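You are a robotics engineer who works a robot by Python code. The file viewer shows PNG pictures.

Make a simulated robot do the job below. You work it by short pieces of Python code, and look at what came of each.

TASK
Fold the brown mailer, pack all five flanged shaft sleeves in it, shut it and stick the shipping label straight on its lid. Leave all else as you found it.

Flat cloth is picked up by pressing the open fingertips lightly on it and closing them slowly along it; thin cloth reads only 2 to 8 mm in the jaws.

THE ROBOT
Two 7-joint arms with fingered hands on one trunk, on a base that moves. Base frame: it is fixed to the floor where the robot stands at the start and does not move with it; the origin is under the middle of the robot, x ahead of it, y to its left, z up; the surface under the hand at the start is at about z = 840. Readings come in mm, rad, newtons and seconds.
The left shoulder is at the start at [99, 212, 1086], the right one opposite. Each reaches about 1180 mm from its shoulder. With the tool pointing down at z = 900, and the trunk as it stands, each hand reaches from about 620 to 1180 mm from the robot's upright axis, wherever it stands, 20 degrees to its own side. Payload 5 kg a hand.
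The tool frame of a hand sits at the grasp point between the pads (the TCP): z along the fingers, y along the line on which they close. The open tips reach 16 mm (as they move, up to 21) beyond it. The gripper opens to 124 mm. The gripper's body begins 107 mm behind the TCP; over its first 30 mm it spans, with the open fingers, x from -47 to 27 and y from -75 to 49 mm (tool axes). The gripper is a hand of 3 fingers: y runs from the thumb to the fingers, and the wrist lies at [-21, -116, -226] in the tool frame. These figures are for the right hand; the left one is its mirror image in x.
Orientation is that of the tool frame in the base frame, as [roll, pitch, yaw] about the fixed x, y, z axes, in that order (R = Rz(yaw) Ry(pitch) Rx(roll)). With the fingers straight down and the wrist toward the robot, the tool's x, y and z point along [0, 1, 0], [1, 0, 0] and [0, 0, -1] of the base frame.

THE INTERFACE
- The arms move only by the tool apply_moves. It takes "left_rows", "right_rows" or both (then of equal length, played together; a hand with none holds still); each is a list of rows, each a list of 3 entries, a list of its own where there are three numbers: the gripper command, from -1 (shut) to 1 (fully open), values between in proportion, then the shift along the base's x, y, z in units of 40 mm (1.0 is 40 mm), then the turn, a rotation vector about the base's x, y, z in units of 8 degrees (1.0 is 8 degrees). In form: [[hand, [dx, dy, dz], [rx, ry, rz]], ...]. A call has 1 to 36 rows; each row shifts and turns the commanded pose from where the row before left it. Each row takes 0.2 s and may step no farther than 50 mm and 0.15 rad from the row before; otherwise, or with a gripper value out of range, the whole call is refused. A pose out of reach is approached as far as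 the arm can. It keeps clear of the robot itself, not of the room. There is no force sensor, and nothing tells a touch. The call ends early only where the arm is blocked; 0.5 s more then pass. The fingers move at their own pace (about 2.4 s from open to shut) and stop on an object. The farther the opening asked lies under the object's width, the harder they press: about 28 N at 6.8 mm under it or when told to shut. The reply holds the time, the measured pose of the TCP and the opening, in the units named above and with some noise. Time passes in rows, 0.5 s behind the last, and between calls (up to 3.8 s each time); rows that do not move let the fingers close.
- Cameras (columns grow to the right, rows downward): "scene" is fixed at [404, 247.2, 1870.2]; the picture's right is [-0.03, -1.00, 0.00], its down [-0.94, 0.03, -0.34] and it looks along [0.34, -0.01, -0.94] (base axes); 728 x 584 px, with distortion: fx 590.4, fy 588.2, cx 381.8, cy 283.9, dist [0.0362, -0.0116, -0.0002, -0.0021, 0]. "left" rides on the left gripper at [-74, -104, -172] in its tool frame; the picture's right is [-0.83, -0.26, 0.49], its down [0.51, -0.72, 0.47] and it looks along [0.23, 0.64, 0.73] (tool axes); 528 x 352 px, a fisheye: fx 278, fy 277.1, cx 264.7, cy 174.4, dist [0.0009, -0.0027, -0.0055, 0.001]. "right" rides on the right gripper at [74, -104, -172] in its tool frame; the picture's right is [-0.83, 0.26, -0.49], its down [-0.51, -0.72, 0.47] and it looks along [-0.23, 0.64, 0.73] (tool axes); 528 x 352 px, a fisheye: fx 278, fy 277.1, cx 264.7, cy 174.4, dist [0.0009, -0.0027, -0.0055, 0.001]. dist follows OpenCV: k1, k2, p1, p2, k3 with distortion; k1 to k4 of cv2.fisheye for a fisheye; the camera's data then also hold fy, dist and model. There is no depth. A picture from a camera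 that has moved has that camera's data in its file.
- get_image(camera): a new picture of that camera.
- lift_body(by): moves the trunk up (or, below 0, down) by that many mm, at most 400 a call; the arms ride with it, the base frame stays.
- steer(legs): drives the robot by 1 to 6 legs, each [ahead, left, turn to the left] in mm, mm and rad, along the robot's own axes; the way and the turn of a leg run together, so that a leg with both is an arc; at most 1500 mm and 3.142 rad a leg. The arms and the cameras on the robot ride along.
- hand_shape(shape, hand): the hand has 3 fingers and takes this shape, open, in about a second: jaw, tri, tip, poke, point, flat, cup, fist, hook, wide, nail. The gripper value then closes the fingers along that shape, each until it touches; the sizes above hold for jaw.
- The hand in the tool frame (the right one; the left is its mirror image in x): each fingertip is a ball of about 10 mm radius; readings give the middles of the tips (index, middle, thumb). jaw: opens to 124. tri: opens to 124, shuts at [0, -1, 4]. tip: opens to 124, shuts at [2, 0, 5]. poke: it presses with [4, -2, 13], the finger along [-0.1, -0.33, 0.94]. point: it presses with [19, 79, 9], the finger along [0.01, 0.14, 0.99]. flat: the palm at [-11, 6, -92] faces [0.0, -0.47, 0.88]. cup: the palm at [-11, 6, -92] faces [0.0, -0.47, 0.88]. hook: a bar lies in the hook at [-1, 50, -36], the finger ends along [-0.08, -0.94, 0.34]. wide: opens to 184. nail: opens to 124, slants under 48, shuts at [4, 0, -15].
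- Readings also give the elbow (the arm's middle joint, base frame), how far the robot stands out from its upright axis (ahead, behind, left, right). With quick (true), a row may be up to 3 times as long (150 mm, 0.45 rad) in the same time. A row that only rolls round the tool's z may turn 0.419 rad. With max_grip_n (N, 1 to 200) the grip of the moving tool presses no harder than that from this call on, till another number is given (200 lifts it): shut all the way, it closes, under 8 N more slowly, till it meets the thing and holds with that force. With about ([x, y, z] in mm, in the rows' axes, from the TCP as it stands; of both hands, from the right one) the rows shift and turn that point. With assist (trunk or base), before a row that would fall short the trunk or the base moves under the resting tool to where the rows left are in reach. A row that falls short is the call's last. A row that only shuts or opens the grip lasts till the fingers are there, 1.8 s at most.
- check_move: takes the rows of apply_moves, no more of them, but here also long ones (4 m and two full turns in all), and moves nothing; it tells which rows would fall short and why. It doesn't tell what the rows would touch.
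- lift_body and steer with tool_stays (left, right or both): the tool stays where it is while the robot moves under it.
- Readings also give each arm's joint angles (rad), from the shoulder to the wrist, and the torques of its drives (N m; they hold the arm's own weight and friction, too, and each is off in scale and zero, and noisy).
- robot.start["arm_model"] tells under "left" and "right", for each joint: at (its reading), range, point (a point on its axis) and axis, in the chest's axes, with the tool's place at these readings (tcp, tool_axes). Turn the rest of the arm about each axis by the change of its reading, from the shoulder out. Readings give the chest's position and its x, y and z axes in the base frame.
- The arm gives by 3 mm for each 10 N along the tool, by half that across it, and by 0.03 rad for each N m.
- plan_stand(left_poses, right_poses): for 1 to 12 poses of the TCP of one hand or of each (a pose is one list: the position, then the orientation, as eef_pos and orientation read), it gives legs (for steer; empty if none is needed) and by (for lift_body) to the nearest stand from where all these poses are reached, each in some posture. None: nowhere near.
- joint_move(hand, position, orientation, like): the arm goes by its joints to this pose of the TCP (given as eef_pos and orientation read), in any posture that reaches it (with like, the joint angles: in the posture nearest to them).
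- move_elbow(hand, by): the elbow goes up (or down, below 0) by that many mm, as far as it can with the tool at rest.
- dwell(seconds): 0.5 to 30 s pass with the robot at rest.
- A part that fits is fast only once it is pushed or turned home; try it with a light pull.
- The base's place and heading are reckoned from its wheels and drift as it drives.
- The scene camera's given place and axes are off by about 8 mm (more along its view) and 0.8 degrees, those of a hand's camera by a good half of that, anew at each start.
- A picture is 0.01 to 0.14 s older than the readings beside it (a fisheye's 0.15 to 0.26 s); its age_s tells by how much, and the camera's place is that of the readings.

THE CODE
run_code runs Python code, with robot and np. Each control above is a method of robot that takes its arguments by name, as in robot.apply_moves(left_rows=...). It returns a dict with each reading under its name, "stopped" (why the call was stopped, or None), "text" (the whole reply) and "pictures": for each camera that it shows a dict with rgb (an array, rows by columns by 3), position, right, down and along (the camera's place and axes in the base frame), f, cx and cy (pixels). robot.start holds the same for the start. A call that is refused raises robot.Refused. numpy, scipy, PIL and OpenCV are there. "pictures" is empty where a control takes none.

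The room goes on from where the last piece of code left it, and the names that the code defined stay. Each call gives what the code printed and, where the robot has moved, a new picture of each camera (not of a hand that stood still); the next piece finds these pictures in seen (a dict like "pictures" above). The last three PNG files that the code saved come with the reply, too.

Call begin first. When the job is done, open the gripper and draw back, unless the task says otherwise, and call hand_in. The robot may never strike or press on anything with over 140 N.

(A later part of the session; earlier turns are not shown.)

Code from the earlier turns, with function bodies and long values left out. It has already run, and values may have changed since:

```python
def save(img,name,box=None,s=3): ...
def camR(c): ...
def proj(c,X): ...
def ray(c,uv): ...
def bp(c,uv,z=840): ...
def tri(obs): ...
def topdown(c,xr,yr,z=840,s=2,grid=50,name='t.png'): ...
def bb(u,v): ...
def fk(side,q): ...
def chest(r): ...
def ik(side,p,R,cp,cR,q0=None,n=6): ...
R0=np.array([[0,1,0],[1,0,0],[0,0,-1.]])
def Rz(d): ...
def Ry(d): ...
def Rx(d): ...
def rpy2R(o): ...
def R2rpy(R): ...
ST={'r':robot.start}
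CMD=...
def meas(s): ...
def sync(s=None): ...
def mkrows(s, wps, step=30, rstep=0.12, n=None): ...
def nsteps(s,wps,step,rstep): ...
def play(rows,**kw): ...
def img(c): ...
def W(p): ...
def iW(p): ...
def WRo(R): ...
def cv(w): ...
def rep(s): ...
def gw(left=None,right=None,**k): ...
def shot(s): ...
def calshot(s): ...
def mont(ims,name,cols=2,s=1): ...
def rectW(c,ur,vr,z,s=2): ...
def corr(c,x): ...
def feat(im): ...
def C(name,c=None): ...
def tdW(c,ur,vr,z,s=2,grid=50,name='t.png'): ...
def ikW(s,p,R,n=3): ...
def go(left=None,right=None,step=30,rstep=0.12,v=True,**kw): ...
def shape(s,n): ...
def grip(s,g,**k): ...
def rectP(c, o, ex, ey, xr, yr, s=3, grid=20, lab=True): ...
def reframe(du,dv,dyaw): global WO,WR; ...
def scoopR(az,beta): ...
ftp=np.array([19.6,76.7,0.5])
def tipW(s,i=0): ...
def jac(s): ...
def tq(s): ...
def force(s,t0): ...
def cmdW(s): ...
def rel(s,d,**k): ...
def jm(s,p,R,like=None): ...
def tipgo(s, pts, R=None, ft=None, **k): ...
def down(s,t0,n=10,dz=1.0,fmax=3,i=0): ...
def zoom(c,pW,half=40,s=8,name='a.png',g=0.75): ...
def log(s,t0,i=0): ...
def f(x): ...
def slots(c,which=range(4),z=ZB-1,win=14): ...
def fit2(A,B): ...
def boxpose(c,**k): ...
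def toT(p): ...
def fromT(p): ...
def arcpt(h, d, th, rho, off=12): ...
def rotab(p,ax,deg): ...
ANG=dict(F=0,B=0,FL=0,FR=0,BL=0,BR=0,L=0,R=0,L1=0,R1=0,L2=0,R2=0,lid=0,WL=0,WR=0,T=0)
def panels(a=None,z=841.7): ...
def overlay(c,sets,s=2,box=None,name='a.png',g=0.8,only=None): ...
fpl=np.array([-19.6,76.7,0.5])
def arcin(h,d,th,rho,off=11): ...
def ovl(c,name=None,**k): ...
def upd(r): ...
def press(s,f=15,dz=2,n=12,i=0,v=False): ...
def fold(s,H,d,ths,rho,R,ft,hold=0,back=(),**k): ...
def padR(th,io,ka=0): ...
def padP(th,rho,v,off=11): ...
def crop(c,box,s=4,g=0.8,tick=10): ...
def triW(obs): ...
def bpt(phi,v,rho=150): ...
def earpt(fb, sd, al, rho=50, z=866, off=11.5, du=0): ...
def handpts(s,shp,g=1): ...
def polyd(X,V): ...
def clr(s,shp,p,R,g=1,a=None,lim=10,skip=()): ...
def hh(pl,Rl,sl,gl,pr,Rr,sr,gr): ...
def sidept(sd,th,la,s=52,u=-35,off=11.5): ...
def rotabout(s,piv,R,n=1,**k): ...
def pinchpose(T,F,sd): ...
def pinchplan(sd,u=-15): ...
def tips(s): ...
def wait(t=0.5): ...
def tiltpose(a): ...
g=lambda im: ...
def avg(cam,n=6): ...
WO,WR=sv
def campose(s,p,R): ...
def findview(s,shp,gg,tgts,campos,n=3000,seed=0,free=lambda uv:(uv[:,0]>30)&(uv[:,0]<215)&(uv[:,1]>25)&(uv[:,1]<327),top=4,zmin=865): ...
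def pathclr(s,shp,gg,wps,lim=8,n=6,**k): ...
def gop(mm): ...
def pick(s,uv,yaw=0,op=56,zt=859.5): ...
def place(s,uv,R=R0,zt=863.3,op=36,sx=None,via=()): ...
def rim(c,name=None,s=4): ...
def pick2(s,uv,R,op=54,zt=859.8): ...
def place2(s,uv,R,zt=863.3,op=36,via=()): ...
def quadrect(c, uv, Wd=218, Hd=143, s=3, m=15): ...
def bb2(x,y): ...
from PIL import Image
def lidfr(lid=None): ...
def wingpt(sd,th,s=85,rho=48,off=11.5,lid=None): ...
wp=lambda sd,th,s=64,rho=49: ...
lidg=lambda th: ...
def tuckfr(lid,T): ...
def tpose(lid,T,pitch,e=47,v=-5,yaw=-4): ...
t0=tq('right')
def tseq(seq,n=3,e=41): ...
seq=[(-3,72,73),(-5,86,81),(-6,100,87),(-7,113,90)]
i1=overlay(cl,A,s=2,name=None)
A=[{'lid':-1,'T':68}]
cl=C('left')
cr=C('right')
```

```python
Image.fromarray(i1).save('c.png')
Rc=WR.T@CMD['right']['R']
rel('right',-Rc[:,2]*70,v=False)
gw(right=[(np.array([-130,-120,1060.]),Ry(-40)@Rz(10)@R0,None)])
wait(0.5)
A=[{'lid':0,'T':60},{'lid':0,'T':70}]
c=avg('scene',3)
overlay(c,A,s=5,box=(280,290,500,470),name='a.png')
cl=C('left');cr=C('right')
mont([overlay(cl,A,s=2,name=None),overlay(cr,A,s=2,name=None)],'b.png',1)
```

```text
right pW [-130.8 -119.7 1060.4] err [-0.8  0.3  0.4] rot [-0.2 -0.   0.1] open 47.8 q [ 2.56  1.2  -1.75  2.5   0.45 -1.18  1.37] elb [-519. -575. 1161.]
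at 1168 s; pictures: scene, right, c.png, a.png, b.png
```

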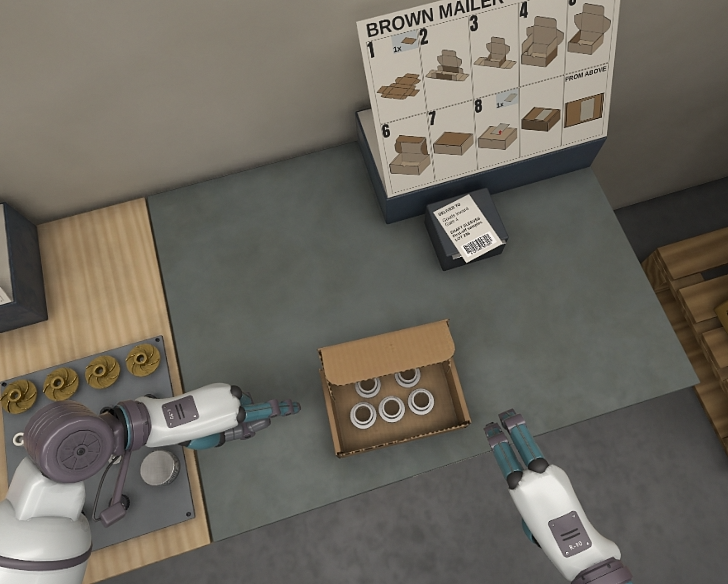

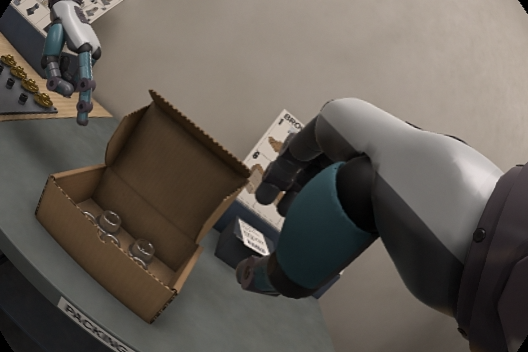

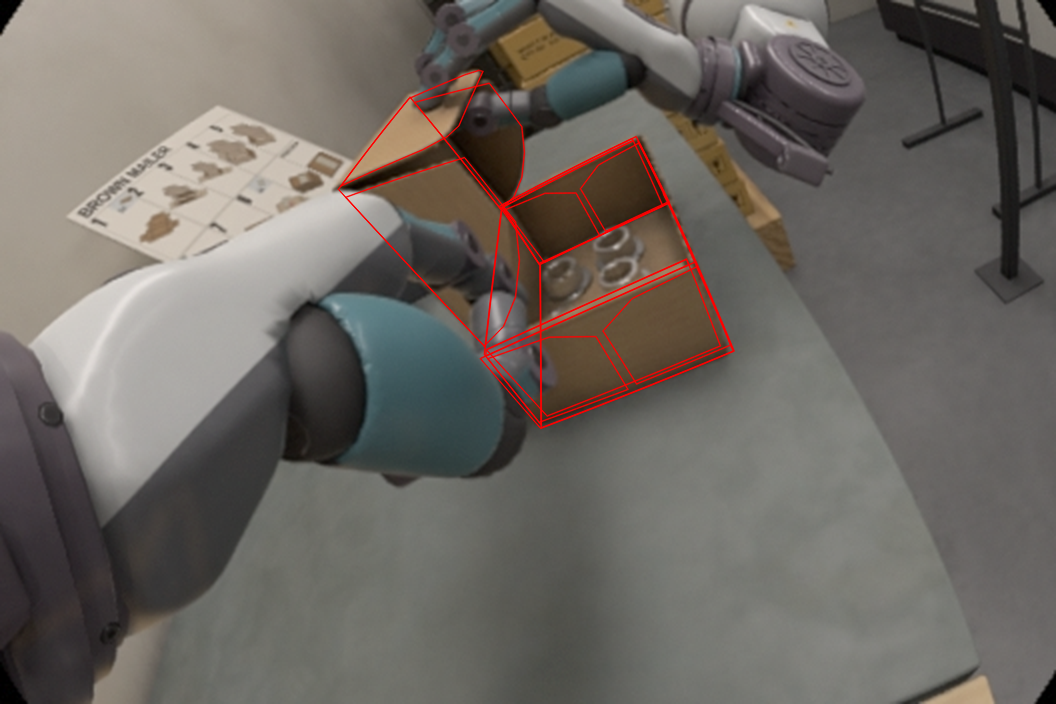

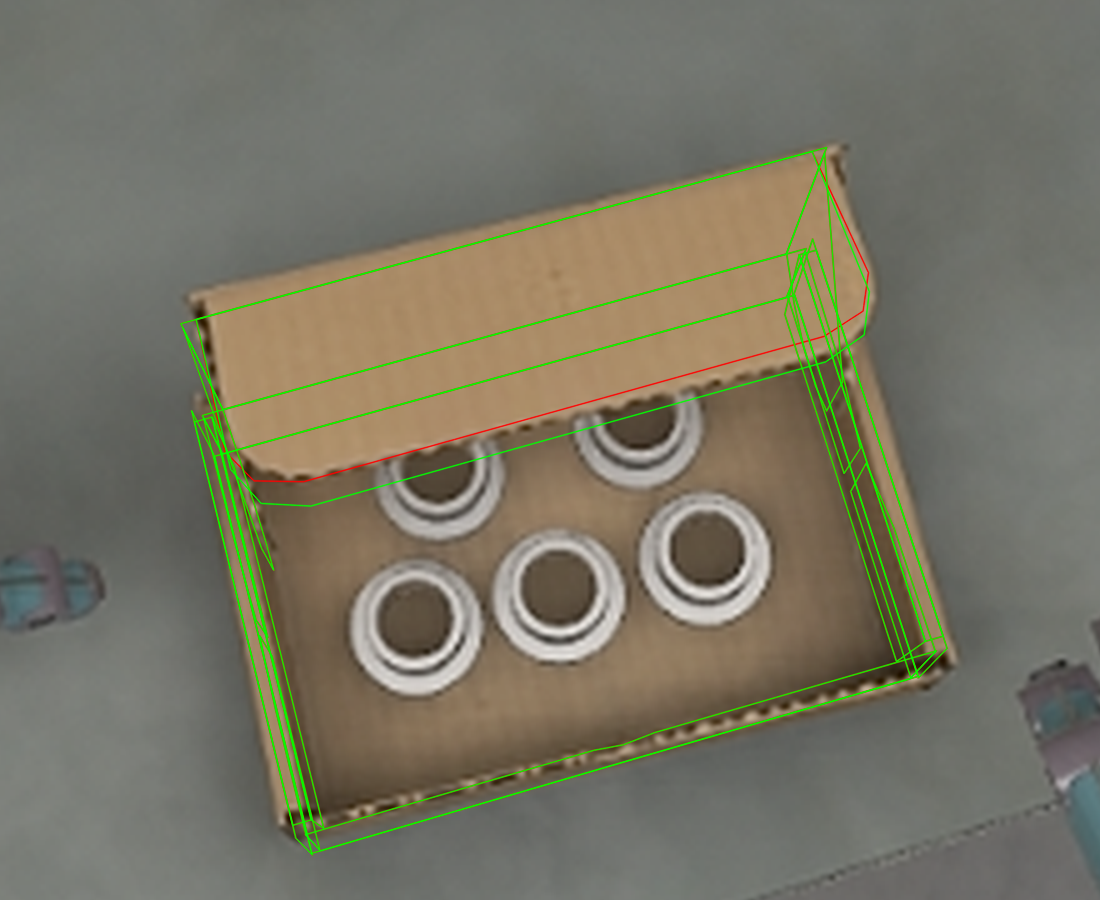

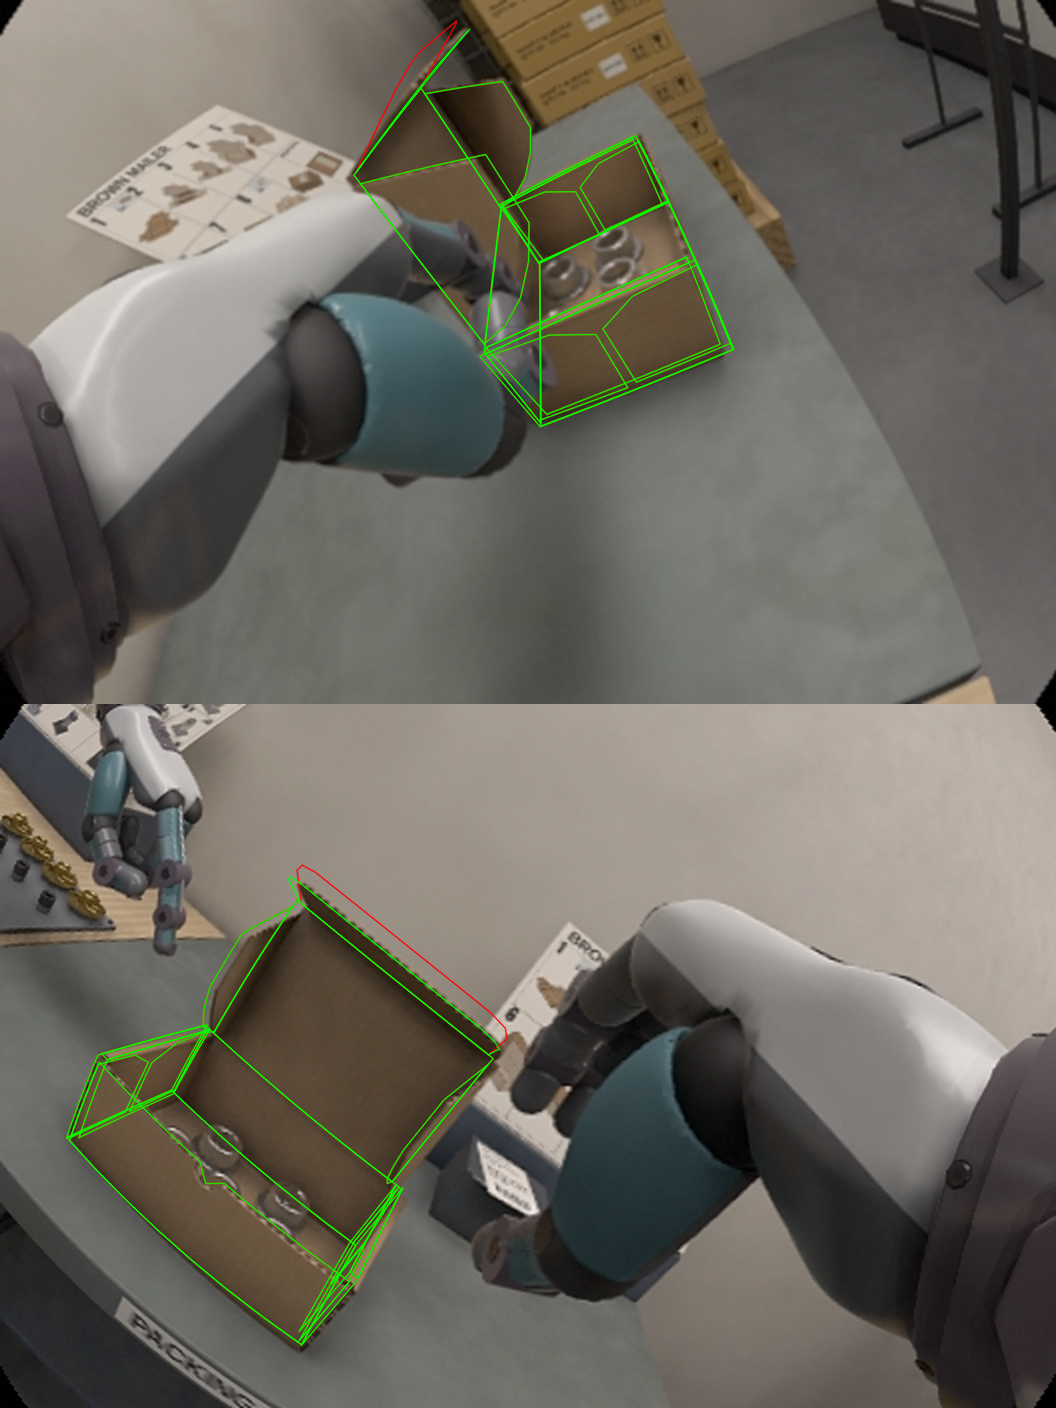

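```python
reframe(1.5,-1,-1.6);ANG.update(lid=0,T=70)
Image.fromarray(rim(c)).save('t.png')
def lidpt(lid,s=108,v=55,off=11.5):
    h,a,n=lidfr(lid);return h+s*a-off*n+np.array([0,v,0])
def tuckpt(lid,T,e=52,v=-20,off=11.5):
    h,a,n=tuckfr(lid,T);return h+e*a-off*n+np.array([0,v,0])
RL=Rx(-25)@Rz(-88)@R0
RT=Ry(-35)@Rz(5)@R0
for l,T in [(-15,70),(0,70),(20,70),(40,70),(48,70),(50,90),(52,108),(58,108),(62,108),(66,106),(75,90),(90,88)]:
    pl_=lidpt(l)-RL@np.array(fpl);pr_=tuckpt(l,T)-RT@np.array(ftp)
    h,a,n=tuckfr(l,T)
    print(l,T,'tip',np.round((h+69*a)[[0,2]],1),'L',np.round(lidpt(l)),clr('left','point',pl_,RL,a={'lid':max(l,0),'T':T},lim=8),ikW('left',pl_,RL)[0],'R',np.round(tuckpt(l,T)),clr('right','point',pr_,RT,a={'lid':l,'T':T},lim=8),ikW('right',pr_,RT)[0],hh(pl_,RL,'point',1,pr_,RT,'point',1))
```

```text
-15 70 tip [  41.6 1083.1] L [ 104.   55. 1018.] {} 0.0 R [  62.  -20. 1083.] {'index-T': 0} 0.0 (87, 'index', 'index')
0 70 tip [-9.0000e-01  1.0705e+03] L [  77.   55. 1024.] {'thumb-lid': -1, 'index-lid': 0, 'thumb-T': 7, 'index-T': 3, 'thumb-WL': -1, 'index-WL': 6} 0.0 R [  19.  -20. 1076.] {'index-T': 0} 0.0 (87, 'index', 'index')
20 70 tip [ -49.7 1037.6] L [  39.   55. 1020.] {'thumb-lid': 3, 'index-lid': 0, 'thumb-WL': 3} 0.0 R [ -33.  -20. 1050.] {'index-T': 0} 0.0 (87, 'index', 'index')
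40 70 tip [-84.3 990. ] L [   5.   55. 1004.] {'thumb-lid': 7, 'index-lid': 0, 'thumb-WL': 7} 0.0 R [ -73.  -20. 1007.] {'index-T': 0} 10.8 (87, 'index', 'index')
48 70 tip [-93.1 968.1] L [ -7.  55. 995.] {'index-lid': 0} 0.0 R [-84. -20. 986.] {'index-T': 0} 19.7 (87, 'index', 'index')
50 90 tip [-79.  944.5] L [ -9.  55. 992.] {'index-lid': 0} 0.0 R [-77. -20. 965.] {'index-T': 0} 12.5 (84, 'index', 'index')
52 108 tip [-60.7 929.4] L [-12.  55. 989.] {'index-lid': 0} 0.0 R [-66. -20. 949.] {'index-T': 0} 0.6 (80, 'index', 'index')
58 108 tip [-61.5 915.8] L [-19.  55. 980.] {'index-lid': 0} 0.0 R [-69. -20. 935.] {'index-T': 0} 0.5 (80, 'index', 'index')
62 108 tip [-61.2 906.8] L [-23.  55. 974.] {'index-lid': 0} 0.0 R [-70. -20. 925.] {'index-F': 1, 'index-T': 0} 0.0 (80, 'index', 'index')
66 106 tip [-62.6 898. ] L [-27.  55. 968.] {'index-lid': 0} 0.0 R [-72. -20. 916.] {'index-F': -7, 'index-T': 0} 0.0 (81, 'index', 'index')
75 90 tip [-77.4 879.6] L [-34.  55. 952.] {'index-lid': 0} 0.0 R [-85. -20. 899.] {'index-F': 3, 'index-T': 0} 5.4 (84, 'index', 'index')
90 88 tip [-65.5 843.2] L [-40.  55. 924.] {'index-lid': 0, 'thumb-L': 4, 'thumb-L1': 4, 'thumb-L2': 8} 0.0 R [-77. -20. 860.] {'index-F': -5, 'index-T': 0} 0.0 (84, 'index', 'index')
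at 1168 s; pictures: t.png
```

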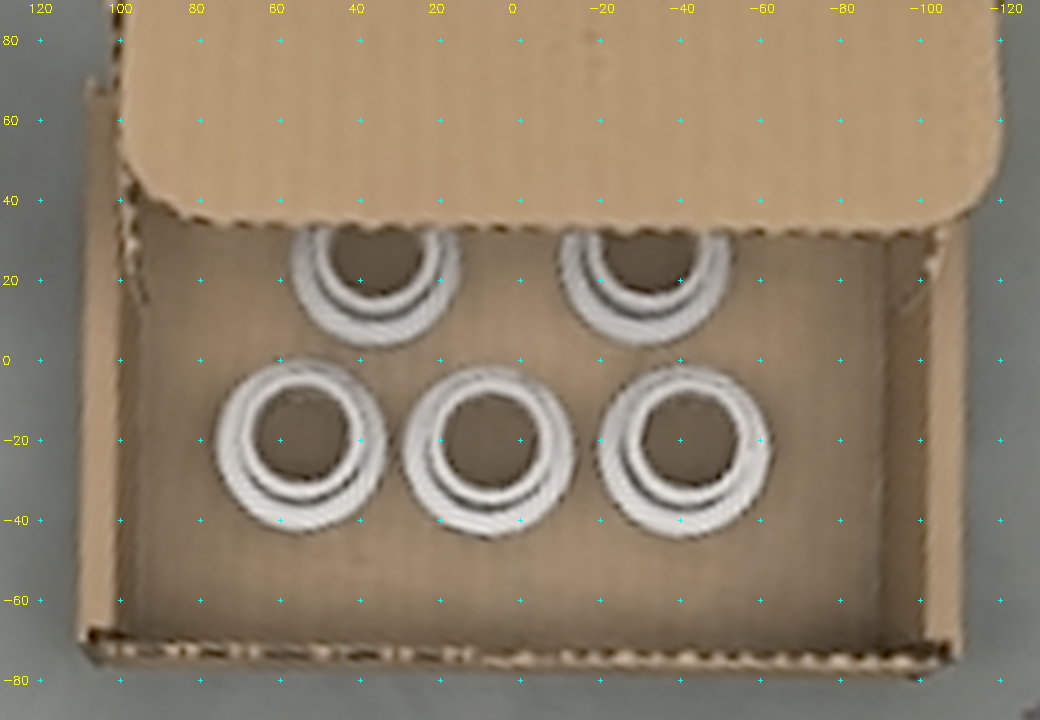

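```python
reframe(-1,-1.1,-0.6)
def RLf(l):return Ry(np.interp(l,[-15,0,30,50],[20,16,4,0]))@Rx(-15)@Rz(-80)@R0
RT=Rz(38)@Ry(-28)@R0
for l,T in [(-12,70),(0,70),(20,70),(40,70),(48,70),(50,90),(52,108),(58,108),(62,108),(66,106),(75,90),(90,88)]:
    RL=RLf(l)
    pl_=lidpt(l,v=10)-RL@np.array(fpl);pr_=tuckpt(l,T,v=-10)-RT@np.array(ftp)
    e,q,w=ikW('left',pl_,RL);e2,q2,w2=ikW('right',pr_,RT)
    print(l,T,'L',np.round(lidpt(l,v=10)),clr('left','point',pl_,RL,a={'lid':max(l,0),'T':T},lim=10),e,q[[3,5]],w[1],'| R',clr('right','point',pr_,RT,a={'lid':l,'T':T},lim=10),e2,q2[[3,5]],hh(pl_,RL,'point',1,pr_,RT,'point',1))
```

```text
-12 70 L [  99.   10. 1020.] {} 0.0 [ 0.74 -1.54] [ 161.  259. 1176.] | R {'index-T': 0, 'middle-T': 4} 0.0 [ 1.94 -0.66] (56, 'index', 'index')
0 70 L [  77.   10. 1024.] {'thumb-lid': -10, 'index-lid': 0, 'thumb-T': -8, 'index-T': 7, 'thumb-WL': -8} 0.0 [ 0.93 -1.45] [ 129.  259. 1183.] | R {'index-T': 0, 'middle-T': 8} 0.0 [ 2.04 -0.72] (58, 'index', 'index')
20 70 L [  39.   10. 1020.] {'thumb-lid': -6, 'index-lid': 0, 'thumb-T': -4, 'thumb-WL': -3} 0.0 [ 1.22 -1.28] [  69.  259. 1185.] | R {'index-T': 0} 0.0 [ 2.18 -0.67] (60, 'index', 'index')
40 70 L [   5.   10. 1004.] {'thumb-lid': -2, 'index-lid': 0, 'thumb-T': 0, 'thumb-WL': 2} 0.0 [ 1.43 -1.18] [  18.  259. 1171.] | R {'index-T': 0} 0.0 [ 2.29 -0.66] (60, 'index', 'index')
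48 70 L [ -7.  10. 995.] {'thumb-lid': 0, 'index-lid': 0, 'thumb-T': 2, 'thumb-WL': 4} 0.0 [ 1.49 -1.15] [1.000e+00 2.590e+02 1.162e+03] | R {'index-T': 0} 0.0 [ 2.32 -0.65] (60, 'index', 'index')
50 90 L [ -9.  10. 992.] {'thumb-lid': 1, 'index-lid': 0, 'thumb-T': 3, 'thumb-WL': 5} 0.0 [ 1.51 -1.14] [  -2.  259. 1159.] | R {'index-T': 0} 0.0 [ 2.31 -0.62] (55, 'index', 'index')
52 108 L [-12.  10. 989.] {'thumb-lid': 1, 'index-lid': 0, 'thumb-T': 3, 'thumb-WL': 6} 0.0 [ 1.52 -1.12] [  -5.  259. 1157.] | R {'index-T': 0} 0.0 [ 2.28 -0.6 ] (50, 'index', 'index')
58 108 L [-19.  10. 980.] {'thumb-lid': 3, 'index-lid': 0, 'thumb-T': 5, 'thumb-WL': 8} 0.0 [ 1.54 -1.1 ] [ -12.  259. 1148.] | R {'index-T': 0} 0.0 [ 2.28 -0.59] (50, 'index', 'index')
62 108 L [-23.  10. 974.] {'thumb-lid': 4, 'index-lid': 0, 'thumb-T': 6, 'thumb-WL': 9} 0.0 [ 1.56 -1.07] [ -17.  259. 1142.] | R {'index-F': 1, 'index-T': 0} 0.0 [ 2.28 -0.59] (50, 'index', 'index')
66 106 L [-27.  10. 968.] {'thumb-lid': 5, 'index-lid': 0, 'thumb-T': 7} 0.0 [ 1.57 -1.09] [ -20.  259. 1135.] | R {'index-F': -7, 'index-T': 0} 0.0 [ 2.28 -0.58] (50, 'index', 'index')
75 90 L [-34.  10. 952.] {'thumb-lid': 8, 'index-lid': 0} 0.0 [ 1.6  -1.07] [ -27.  259. 1119.] | R {'index-F': 3, 'index-T': 0} 0.0 [ 2.3  -0.57] (55, 'index', 'index')
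90 88 L [-40.  10. 924.] {'index-lid': 0} 0.0 [ 1.62 -1.07] [ -33.  259. 1092.] | R {'index-base': 8, 'index-F': -5, 'index-T': 0} 0.0 [ 2.26 -0.54] (54, 'index', 'index')
at 1168 s; pictures: none, as the robot has not moved
```

```python
fpk=np.array([-5,2,4.])
for nm,shp,ft,f in [('pt',"point",np.array(fpl),lambda l:Ry(np.interp(l,[0,50],[22,5]))@Rx(-5)@Rz(np.interp(l,[0,50],[-100,-85]))@R0),('poke','poke',fpk,lambda l:Ry(np.interp(l,[0,50],[22,0]))@Rx(-10)@Rz(-80)@R0)]:
  for l,T in [(-12,70),(0,70),(20,70),(40,70),(52,108),(62,108),(75,90),(90,88)]:
    RL=f(l)
    pl_=lidpt(l,s=112,v=15)-RL@ft;pr_=tuckpt(l,T,e=56,v=-10)-RT@np.array(ftp)
    e,q,w=ikW('left',pl_,RL)
    print(nm,l,T,clr('left',shp,pl_,RL,a={'lid':max(l,0),'T':T},lim=10),e,q[[3,5]],w[1],hh(pl_,RL,shp,1,pr_,RT,'point',1))
```

```text
pt -12 70 {} 32.8 [ 0.16 -1.83] [ 197.  227. 1196.] (61, 'index', 'index')
pt 0 70 {'index-lid': 0, 'index-T': 9} 17.9 [ 0.16 -1.88] [ 196.  223. 1198.] (62, 'index', 'index')
pt 20 70 {'index-lid': 0} 0.0 [ 0.81 -1.69] [ 145.  223. 1211.] (62, 'index', 'index')
pt 40 70 {'index-lid': 0} 0.0 [ 1.22 -1.47] [  67.  228. 1208.] (62, 'index', 'index')
pt 52 108 {'index-lid': 0} 0.0 [ 1.38 -1.37] [  27.  229. 1197.] (53, 'index', 'index')
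pt 62 108 {'index-lid': 0} 0.0 [ 1.44 -1.3 ] [  15.  229. 1181.] (53, 'index', 'index')
pt 75 90 {'index-lid': 0} 0.0 [ 1.48 -1.27] [   4.  229. 1158.] (58, 'index', 'index')
pt 90 88 {'index-lid': 0} 0.0 [ 1.51 -1.26] [  -2.  229. 1129.] (57, 'index', 'index')
poke -12 70 {} 0.0 [ 0.45 -1.65] [ 182.  174. 1212.] (50, 'index', 'index')
poke 0 70 {'thumb-lid': 3, 'index-lid': 0, 'thumb-T': 3, 'index-T': 7} 0.0 [ 0.68 -1.59] [ 158.  174. 1216.] (57, 'index', 'index')
poke 20 70 {'thumb-lid': 8, 'index-lid': 0, 'thumb-T': 8} 0.0 [ 1.09 -1.37] [  90.  174. 1222.] (60, 'index', 'index')
poke 40 70 {'index-lid': 0} 0.0 [ 1.37 -1.23] [  24.  174. 1211.] (62, 'index', 'index')
poke 52 108 {'index-lid': 0} 0.0 [ 1.5  -1.16] [ -10.  174. 1197.] (53, 'index', 'index')
poke 62 108 {'index-lid': 0} 0.0 [ 1.55 -1.13] [ -22.  174. 1181.] (53, 'index', 'index')
poke 75 90 {'index-lid': 0} 0.0 [ 1.59 -0.99] [ -33.  174. 1158.] (58, 'index', 'index')
poke 90 88 {'index-lid': 0} 0.0 [ 1.62 -1.1 ] [ -39.  174. 1129.] (57, 'index', 'index')
at 1168 s; pictures: none, as the robot has not moved
```

```python
RLf=lambda l:Ry(np.interp(l,[0,50],[23,0]))@Rx(-10)@Rz(-80)@R0
def lpose(l,s=114,v=12,off=11.5):
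    R=RLf(l);return lidpt(l,s=s,v=v,off=off)-R@fpk+[0,0,3],R
rel('left',[0,20,50],v=False)
shape('left','poke');shape('right','point')
p,R=lpose(-11)
wl=[(np.array([90,190,1030.]),R),(p+[0,80,10],R),(p,R)]
print(pathclr('left','poke',1,wl,lim=15))
pr0=np.array([-135,-45,985.])-RT@np.array(ftp)
print(pathclr('right','point',1,[(pr0,RT)],lim=15),ikW('right',pr0,RT))
gw(left=[(p_,R_,None) for p_,R_ in wl],right=[(pr0,RT,None)]*3)
gw(left=[lpose(l)+(None,) for l in range(-8,45,4)])
A=[{'lid':44}]
c=C('scene');overlay(c,A,s=5,box=(280,310,500,490),name='a.png')
cl=C('left');cr=C('right')
mont([overlay(cl,A,s=2,name=None),overlay(cr,A,s=2,name=None)],'b.png',1)
```

```text
{}
{} (np.float64(0.0), array([ 2.01,  1.37, -1.37,  2.43,  0.87, -0.63,  0.78]), array([[-562., -623., 1076.],
       [-327., -247., 1094.]]))
left pW [ 104.2   16.4 1026.9] err [ 0.5  0.9 -3.7] rot [-0.   0.1  0.3] open 0.0 q [ 2.29  0.07 -1.31  0.42  2.2  -1.64 -0.79] elb [-241.  269. 1139.]
right pW [-176.8 -103.7  948.8] err [-0.3 -1.4 -0.6] rot [ 0.  -0.2 -0.3] open 119.1 q [ 2.49  1.36 -1.87  2.44  0.8  -0.56  0.9 ] elb [-563. -622. 1117.]
left pW [7.0000e-01 1.5600e+01 1.0091e+03] err [ 1.2  0.1 -0.9] rot [-0.3 -0.   0.3] open 0.0 q [ 2.21  0.52 -1.32  1.43  2.   -1.14 -0.53] elb [-292.  478. 1102.]
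at 1179 s; pictures: scene, right, left, a.png, b.png
```

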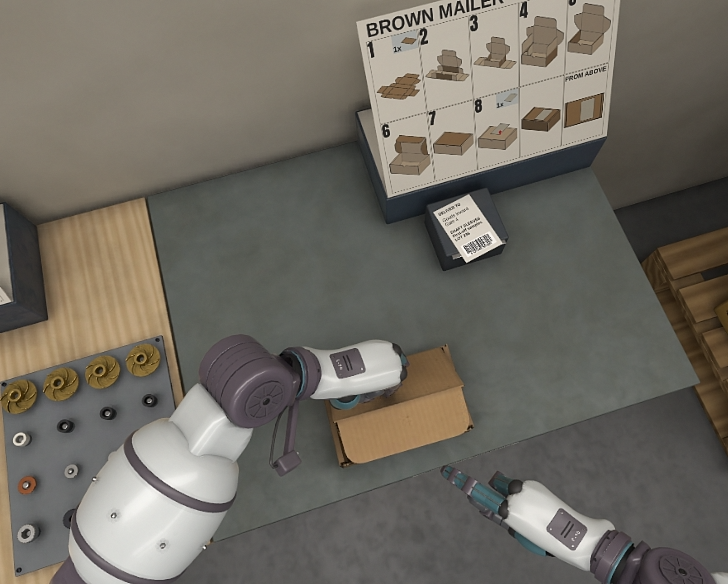

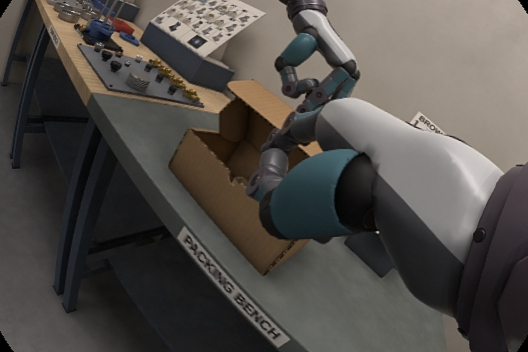

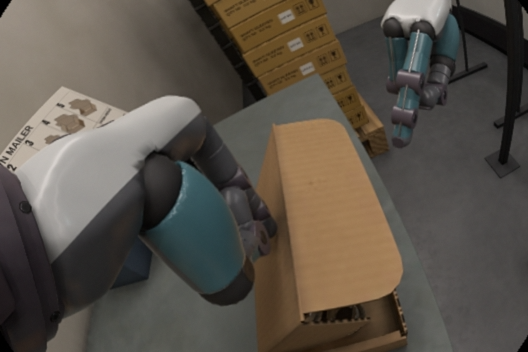

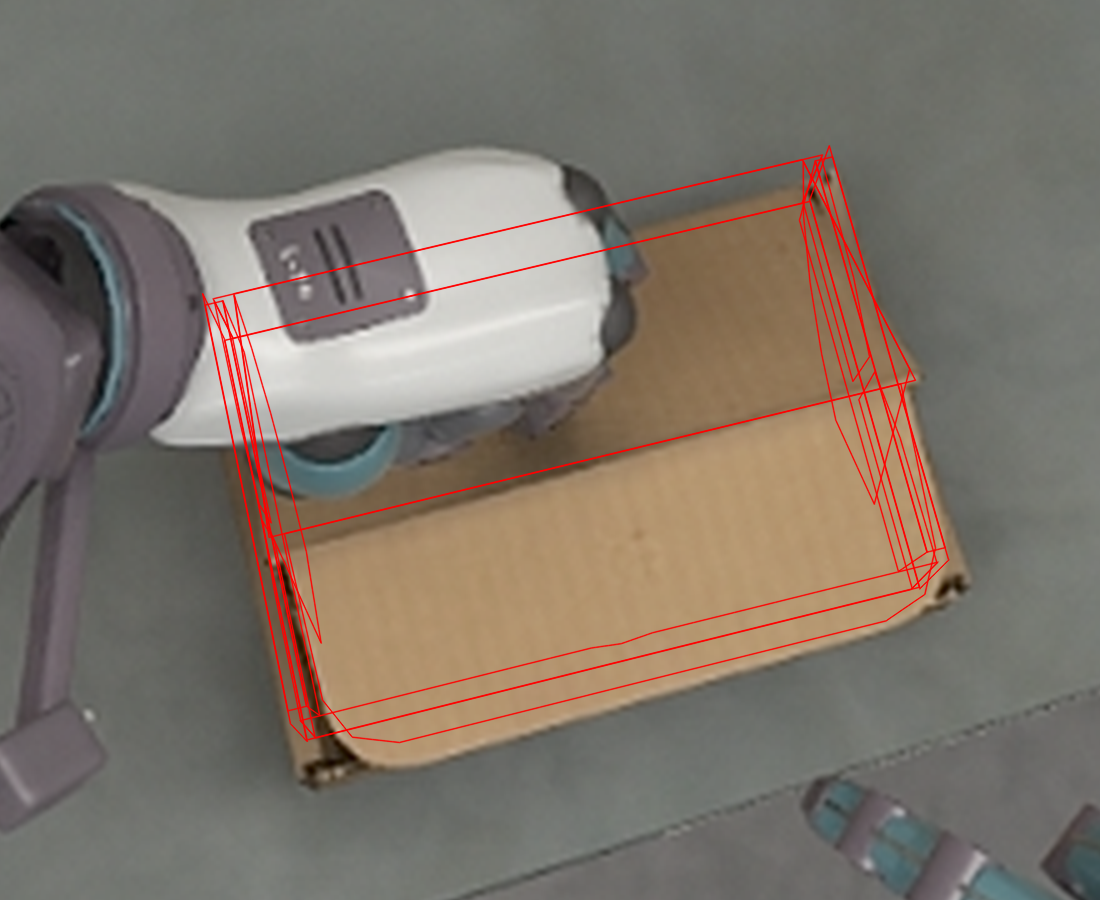

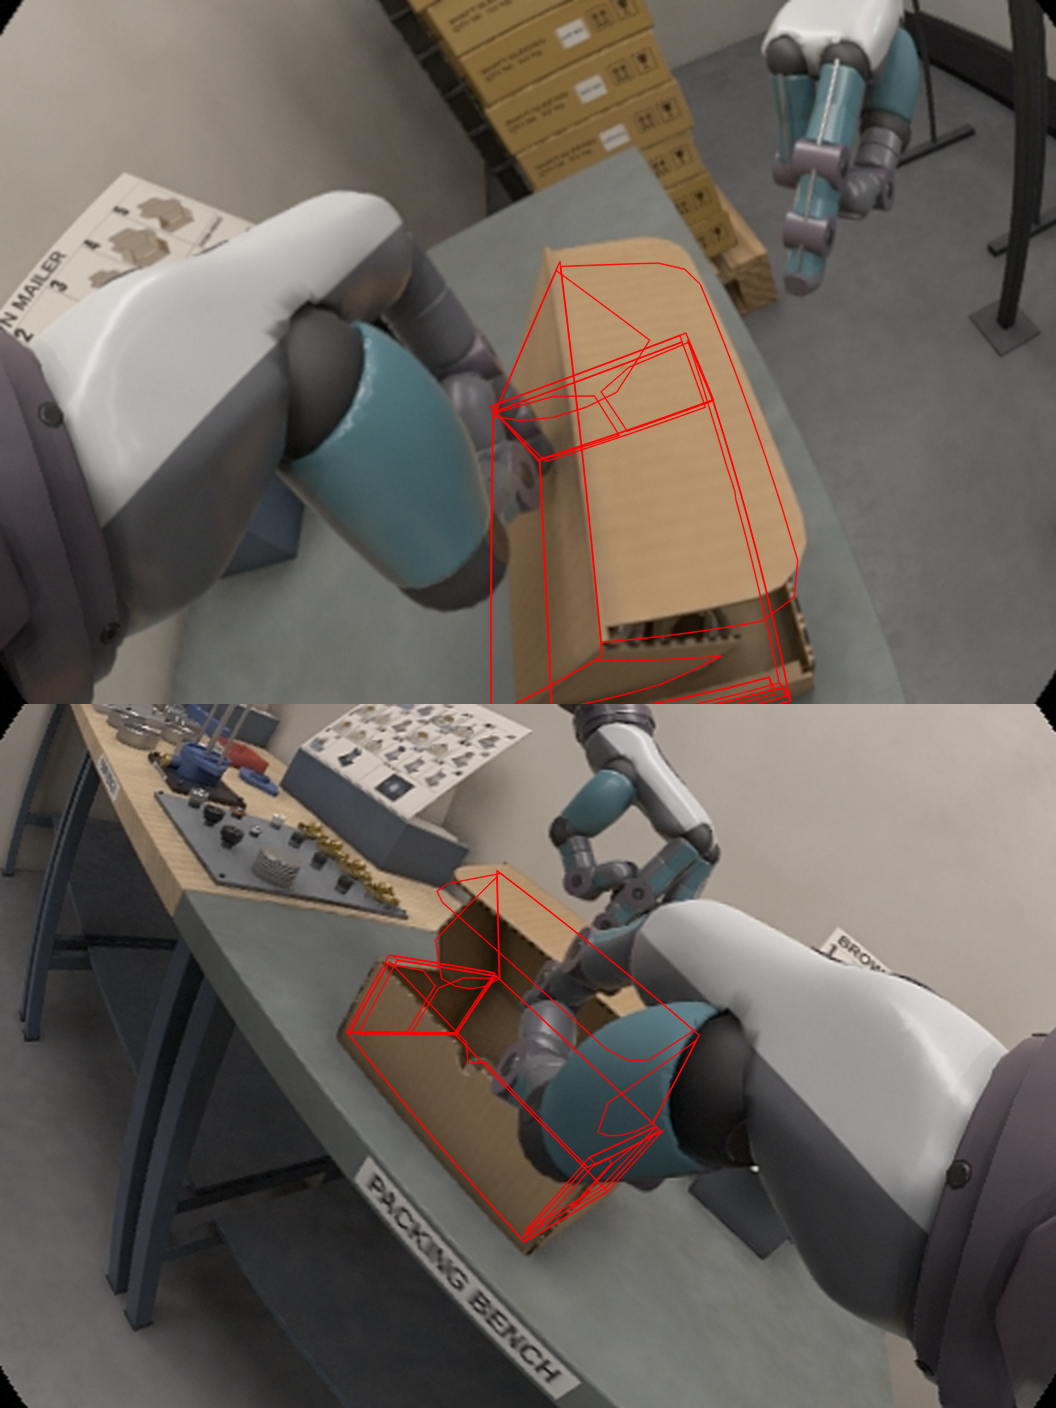

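```python
c=avg('scene',3)
tdW(c,(-140,90),(-130,130),917.5,s=4,grid=20,name='t.png');
```

```text
at 1179 s; pictures: t.png
```

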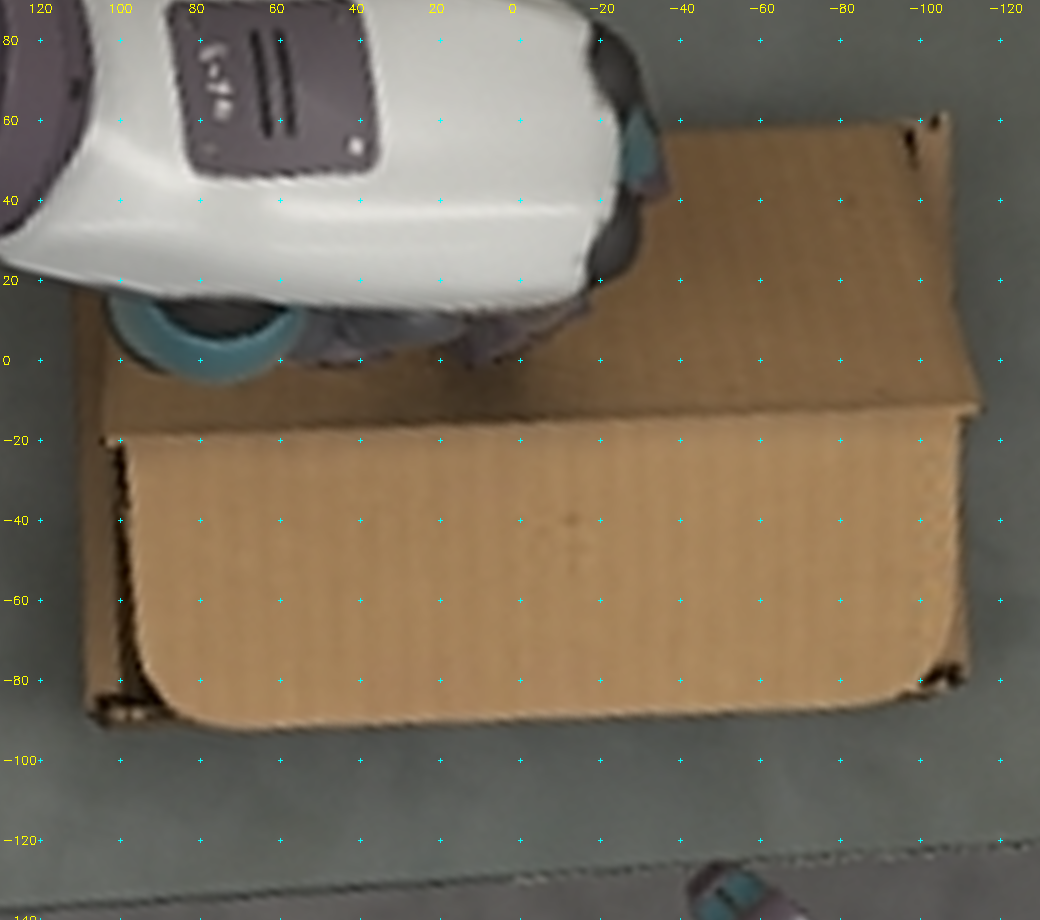

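```python
reframe(-13.8,0.6,2.1)
def lidfromtip(s='left',i=0,off=11.5):
    t=tipW(s,i);h,_,_=lidfr(0);d=t-h;r=np.hypot(d[0],d[2]);ang=np.degrees(np.arctan2(-d[0],d[2])+np.arcsin(off/r))
    return round(ang-(ANG['B']-90),1),round(np.sqrt(r*r-off*off),1),round(t[1],1)
print(lidfromtip(),tipW('left'),ST['r']['left_fingertips'])
A=[{'lid':lidfromtip()[0]}]
overlay(c,A,s=5,box=(280,310,500,490),name='a.png')
mont([overlay(cl,A,s=2,name=None),overlay(cr,A,s=2,name=None)],'b.png',1)
```

```text
(np.float64(37.0), np.float64(105.6), np.float64(12.1)) [  11.34498923   12.08146369 1005.4462435 ] [[-3.7, 1.1, 4.2], [13.1, -3.9, -56.9], [-8.1, -4.1, -49.3]]
at 1179 s; pictures: a.png, b.png
```

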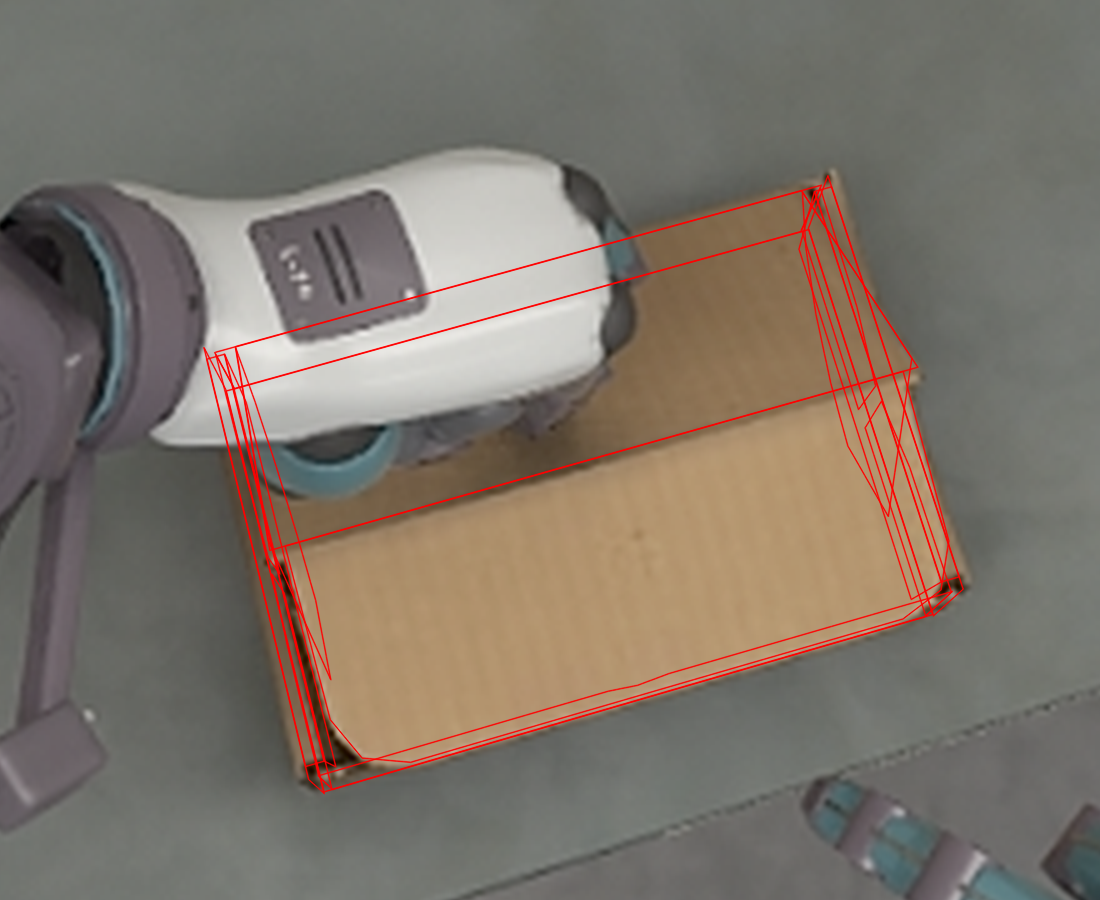

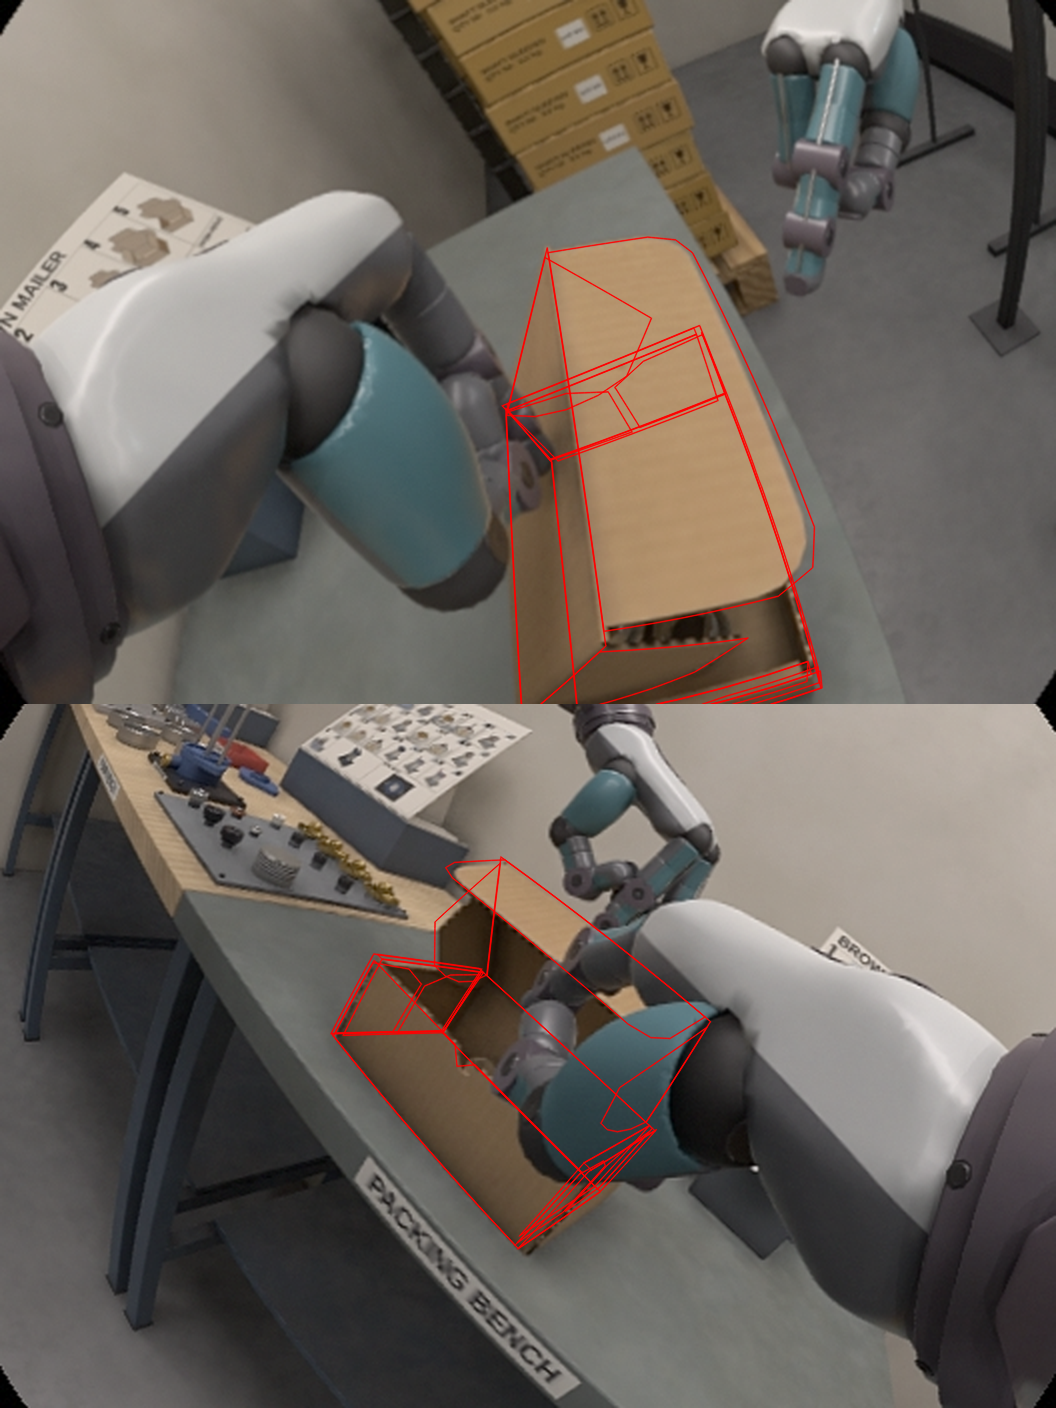

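```python
ANG.update(lid=38,T=72)
def rpose(l,T,e=54,v=0,off=11.5):
    return tuckpt(l,T,e=e,v=v,off=off)-RT@np.array(ftp),RT
p,R=rpose(38,72,off=28)
wr=[(p+[-40,-20,0],R),(p,R)]
print(pathclr('right','point',1,wr,lim=10),ikW('right',*wr[0]),ikW('right',p,R))
gw(right=[(p_,R_,None) for p_,R_ in wr])
gw(right=[rpose(38,72,off=13)+(None,)])
path=[(39,78),(41,85),(43,92),(45,98),(47,103),(49,107),(51,110),(53,111),(54,111)]
gw(left=[lpose(l,s=106)+(None,) for l,T in path],right=[rpose(l,T)+(None,) for l,T in path])
A=[{'lid':54,'T':111}]
c=C('scene');overlay(c,A,s=5,box=(280,310,500,490),name='a.png')
cl=C('left');cr=C('right')
mont([overlay(cl,A,s=2,name=None),overlay(cr,A,s=2,name=None)],'b.png',1)
tdW(c,(-140,90),(-130,130),917.5,s=4,grid=20,name='t.png');print(lidfromtip())
```

```text
{} (np.float64(0.0), array([ 2.14,  1.31, -1.38,  2.41,  1.02, -0.68,  0.72]), array([[-543., -596., 1086.],
       [-309., -222., 1134.]])) (np.float64(0.0), array([ 2.22,  1.22, -1.47,  2.32,  0.99, -0.67,  0.75]), array([[-500., -579., 1095.],
       [-269., -202., 1134.]]))
right pW [-117.4  -57.9  988.5] err [ 1.1 -0.6 -0.5] rot [ 0.2 -0.3  0. ] open 119.1 q [ 2.5   1.21 -1.82  2.31  0.9  -0.56  0.87] elb [-507. -575. 1151.]
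right pW [-112.1  -57.1  974.2] err [ 0.9  0.2 -0.8] rot [ 0.2 -0.3  0. ] open 119.1 q [ 2.48  1.2  -1.82  2.31  0.88 -0.55  0.88] elb [-504. -575. 1139.]
left pW [ -7.7  15.6 989.1] err [ 0.5  0.1 -2.5] rot [-0.3  0.2  0.2] open 0.0 q [ 2.19  0.58 -1.35  1.56  1.92 -1.05 -0.45] elb [-277.  511. 1095.]
right pW [-107.3  -57.5  905.6] err [-0.5 -0.2 -0. ] rot [ 0.3 -0.5  0.4] open 119.1 q [ 2.33  1.19 -1.83  2.29  0.63 -0.5   1.01] elb [-494. -570. 1109.]
(np.float64(54.0), np.float64(105.6), np.float64(12.8))
at 1185 s; pictures: scene, right, left, a.png, b.png, t.png
```

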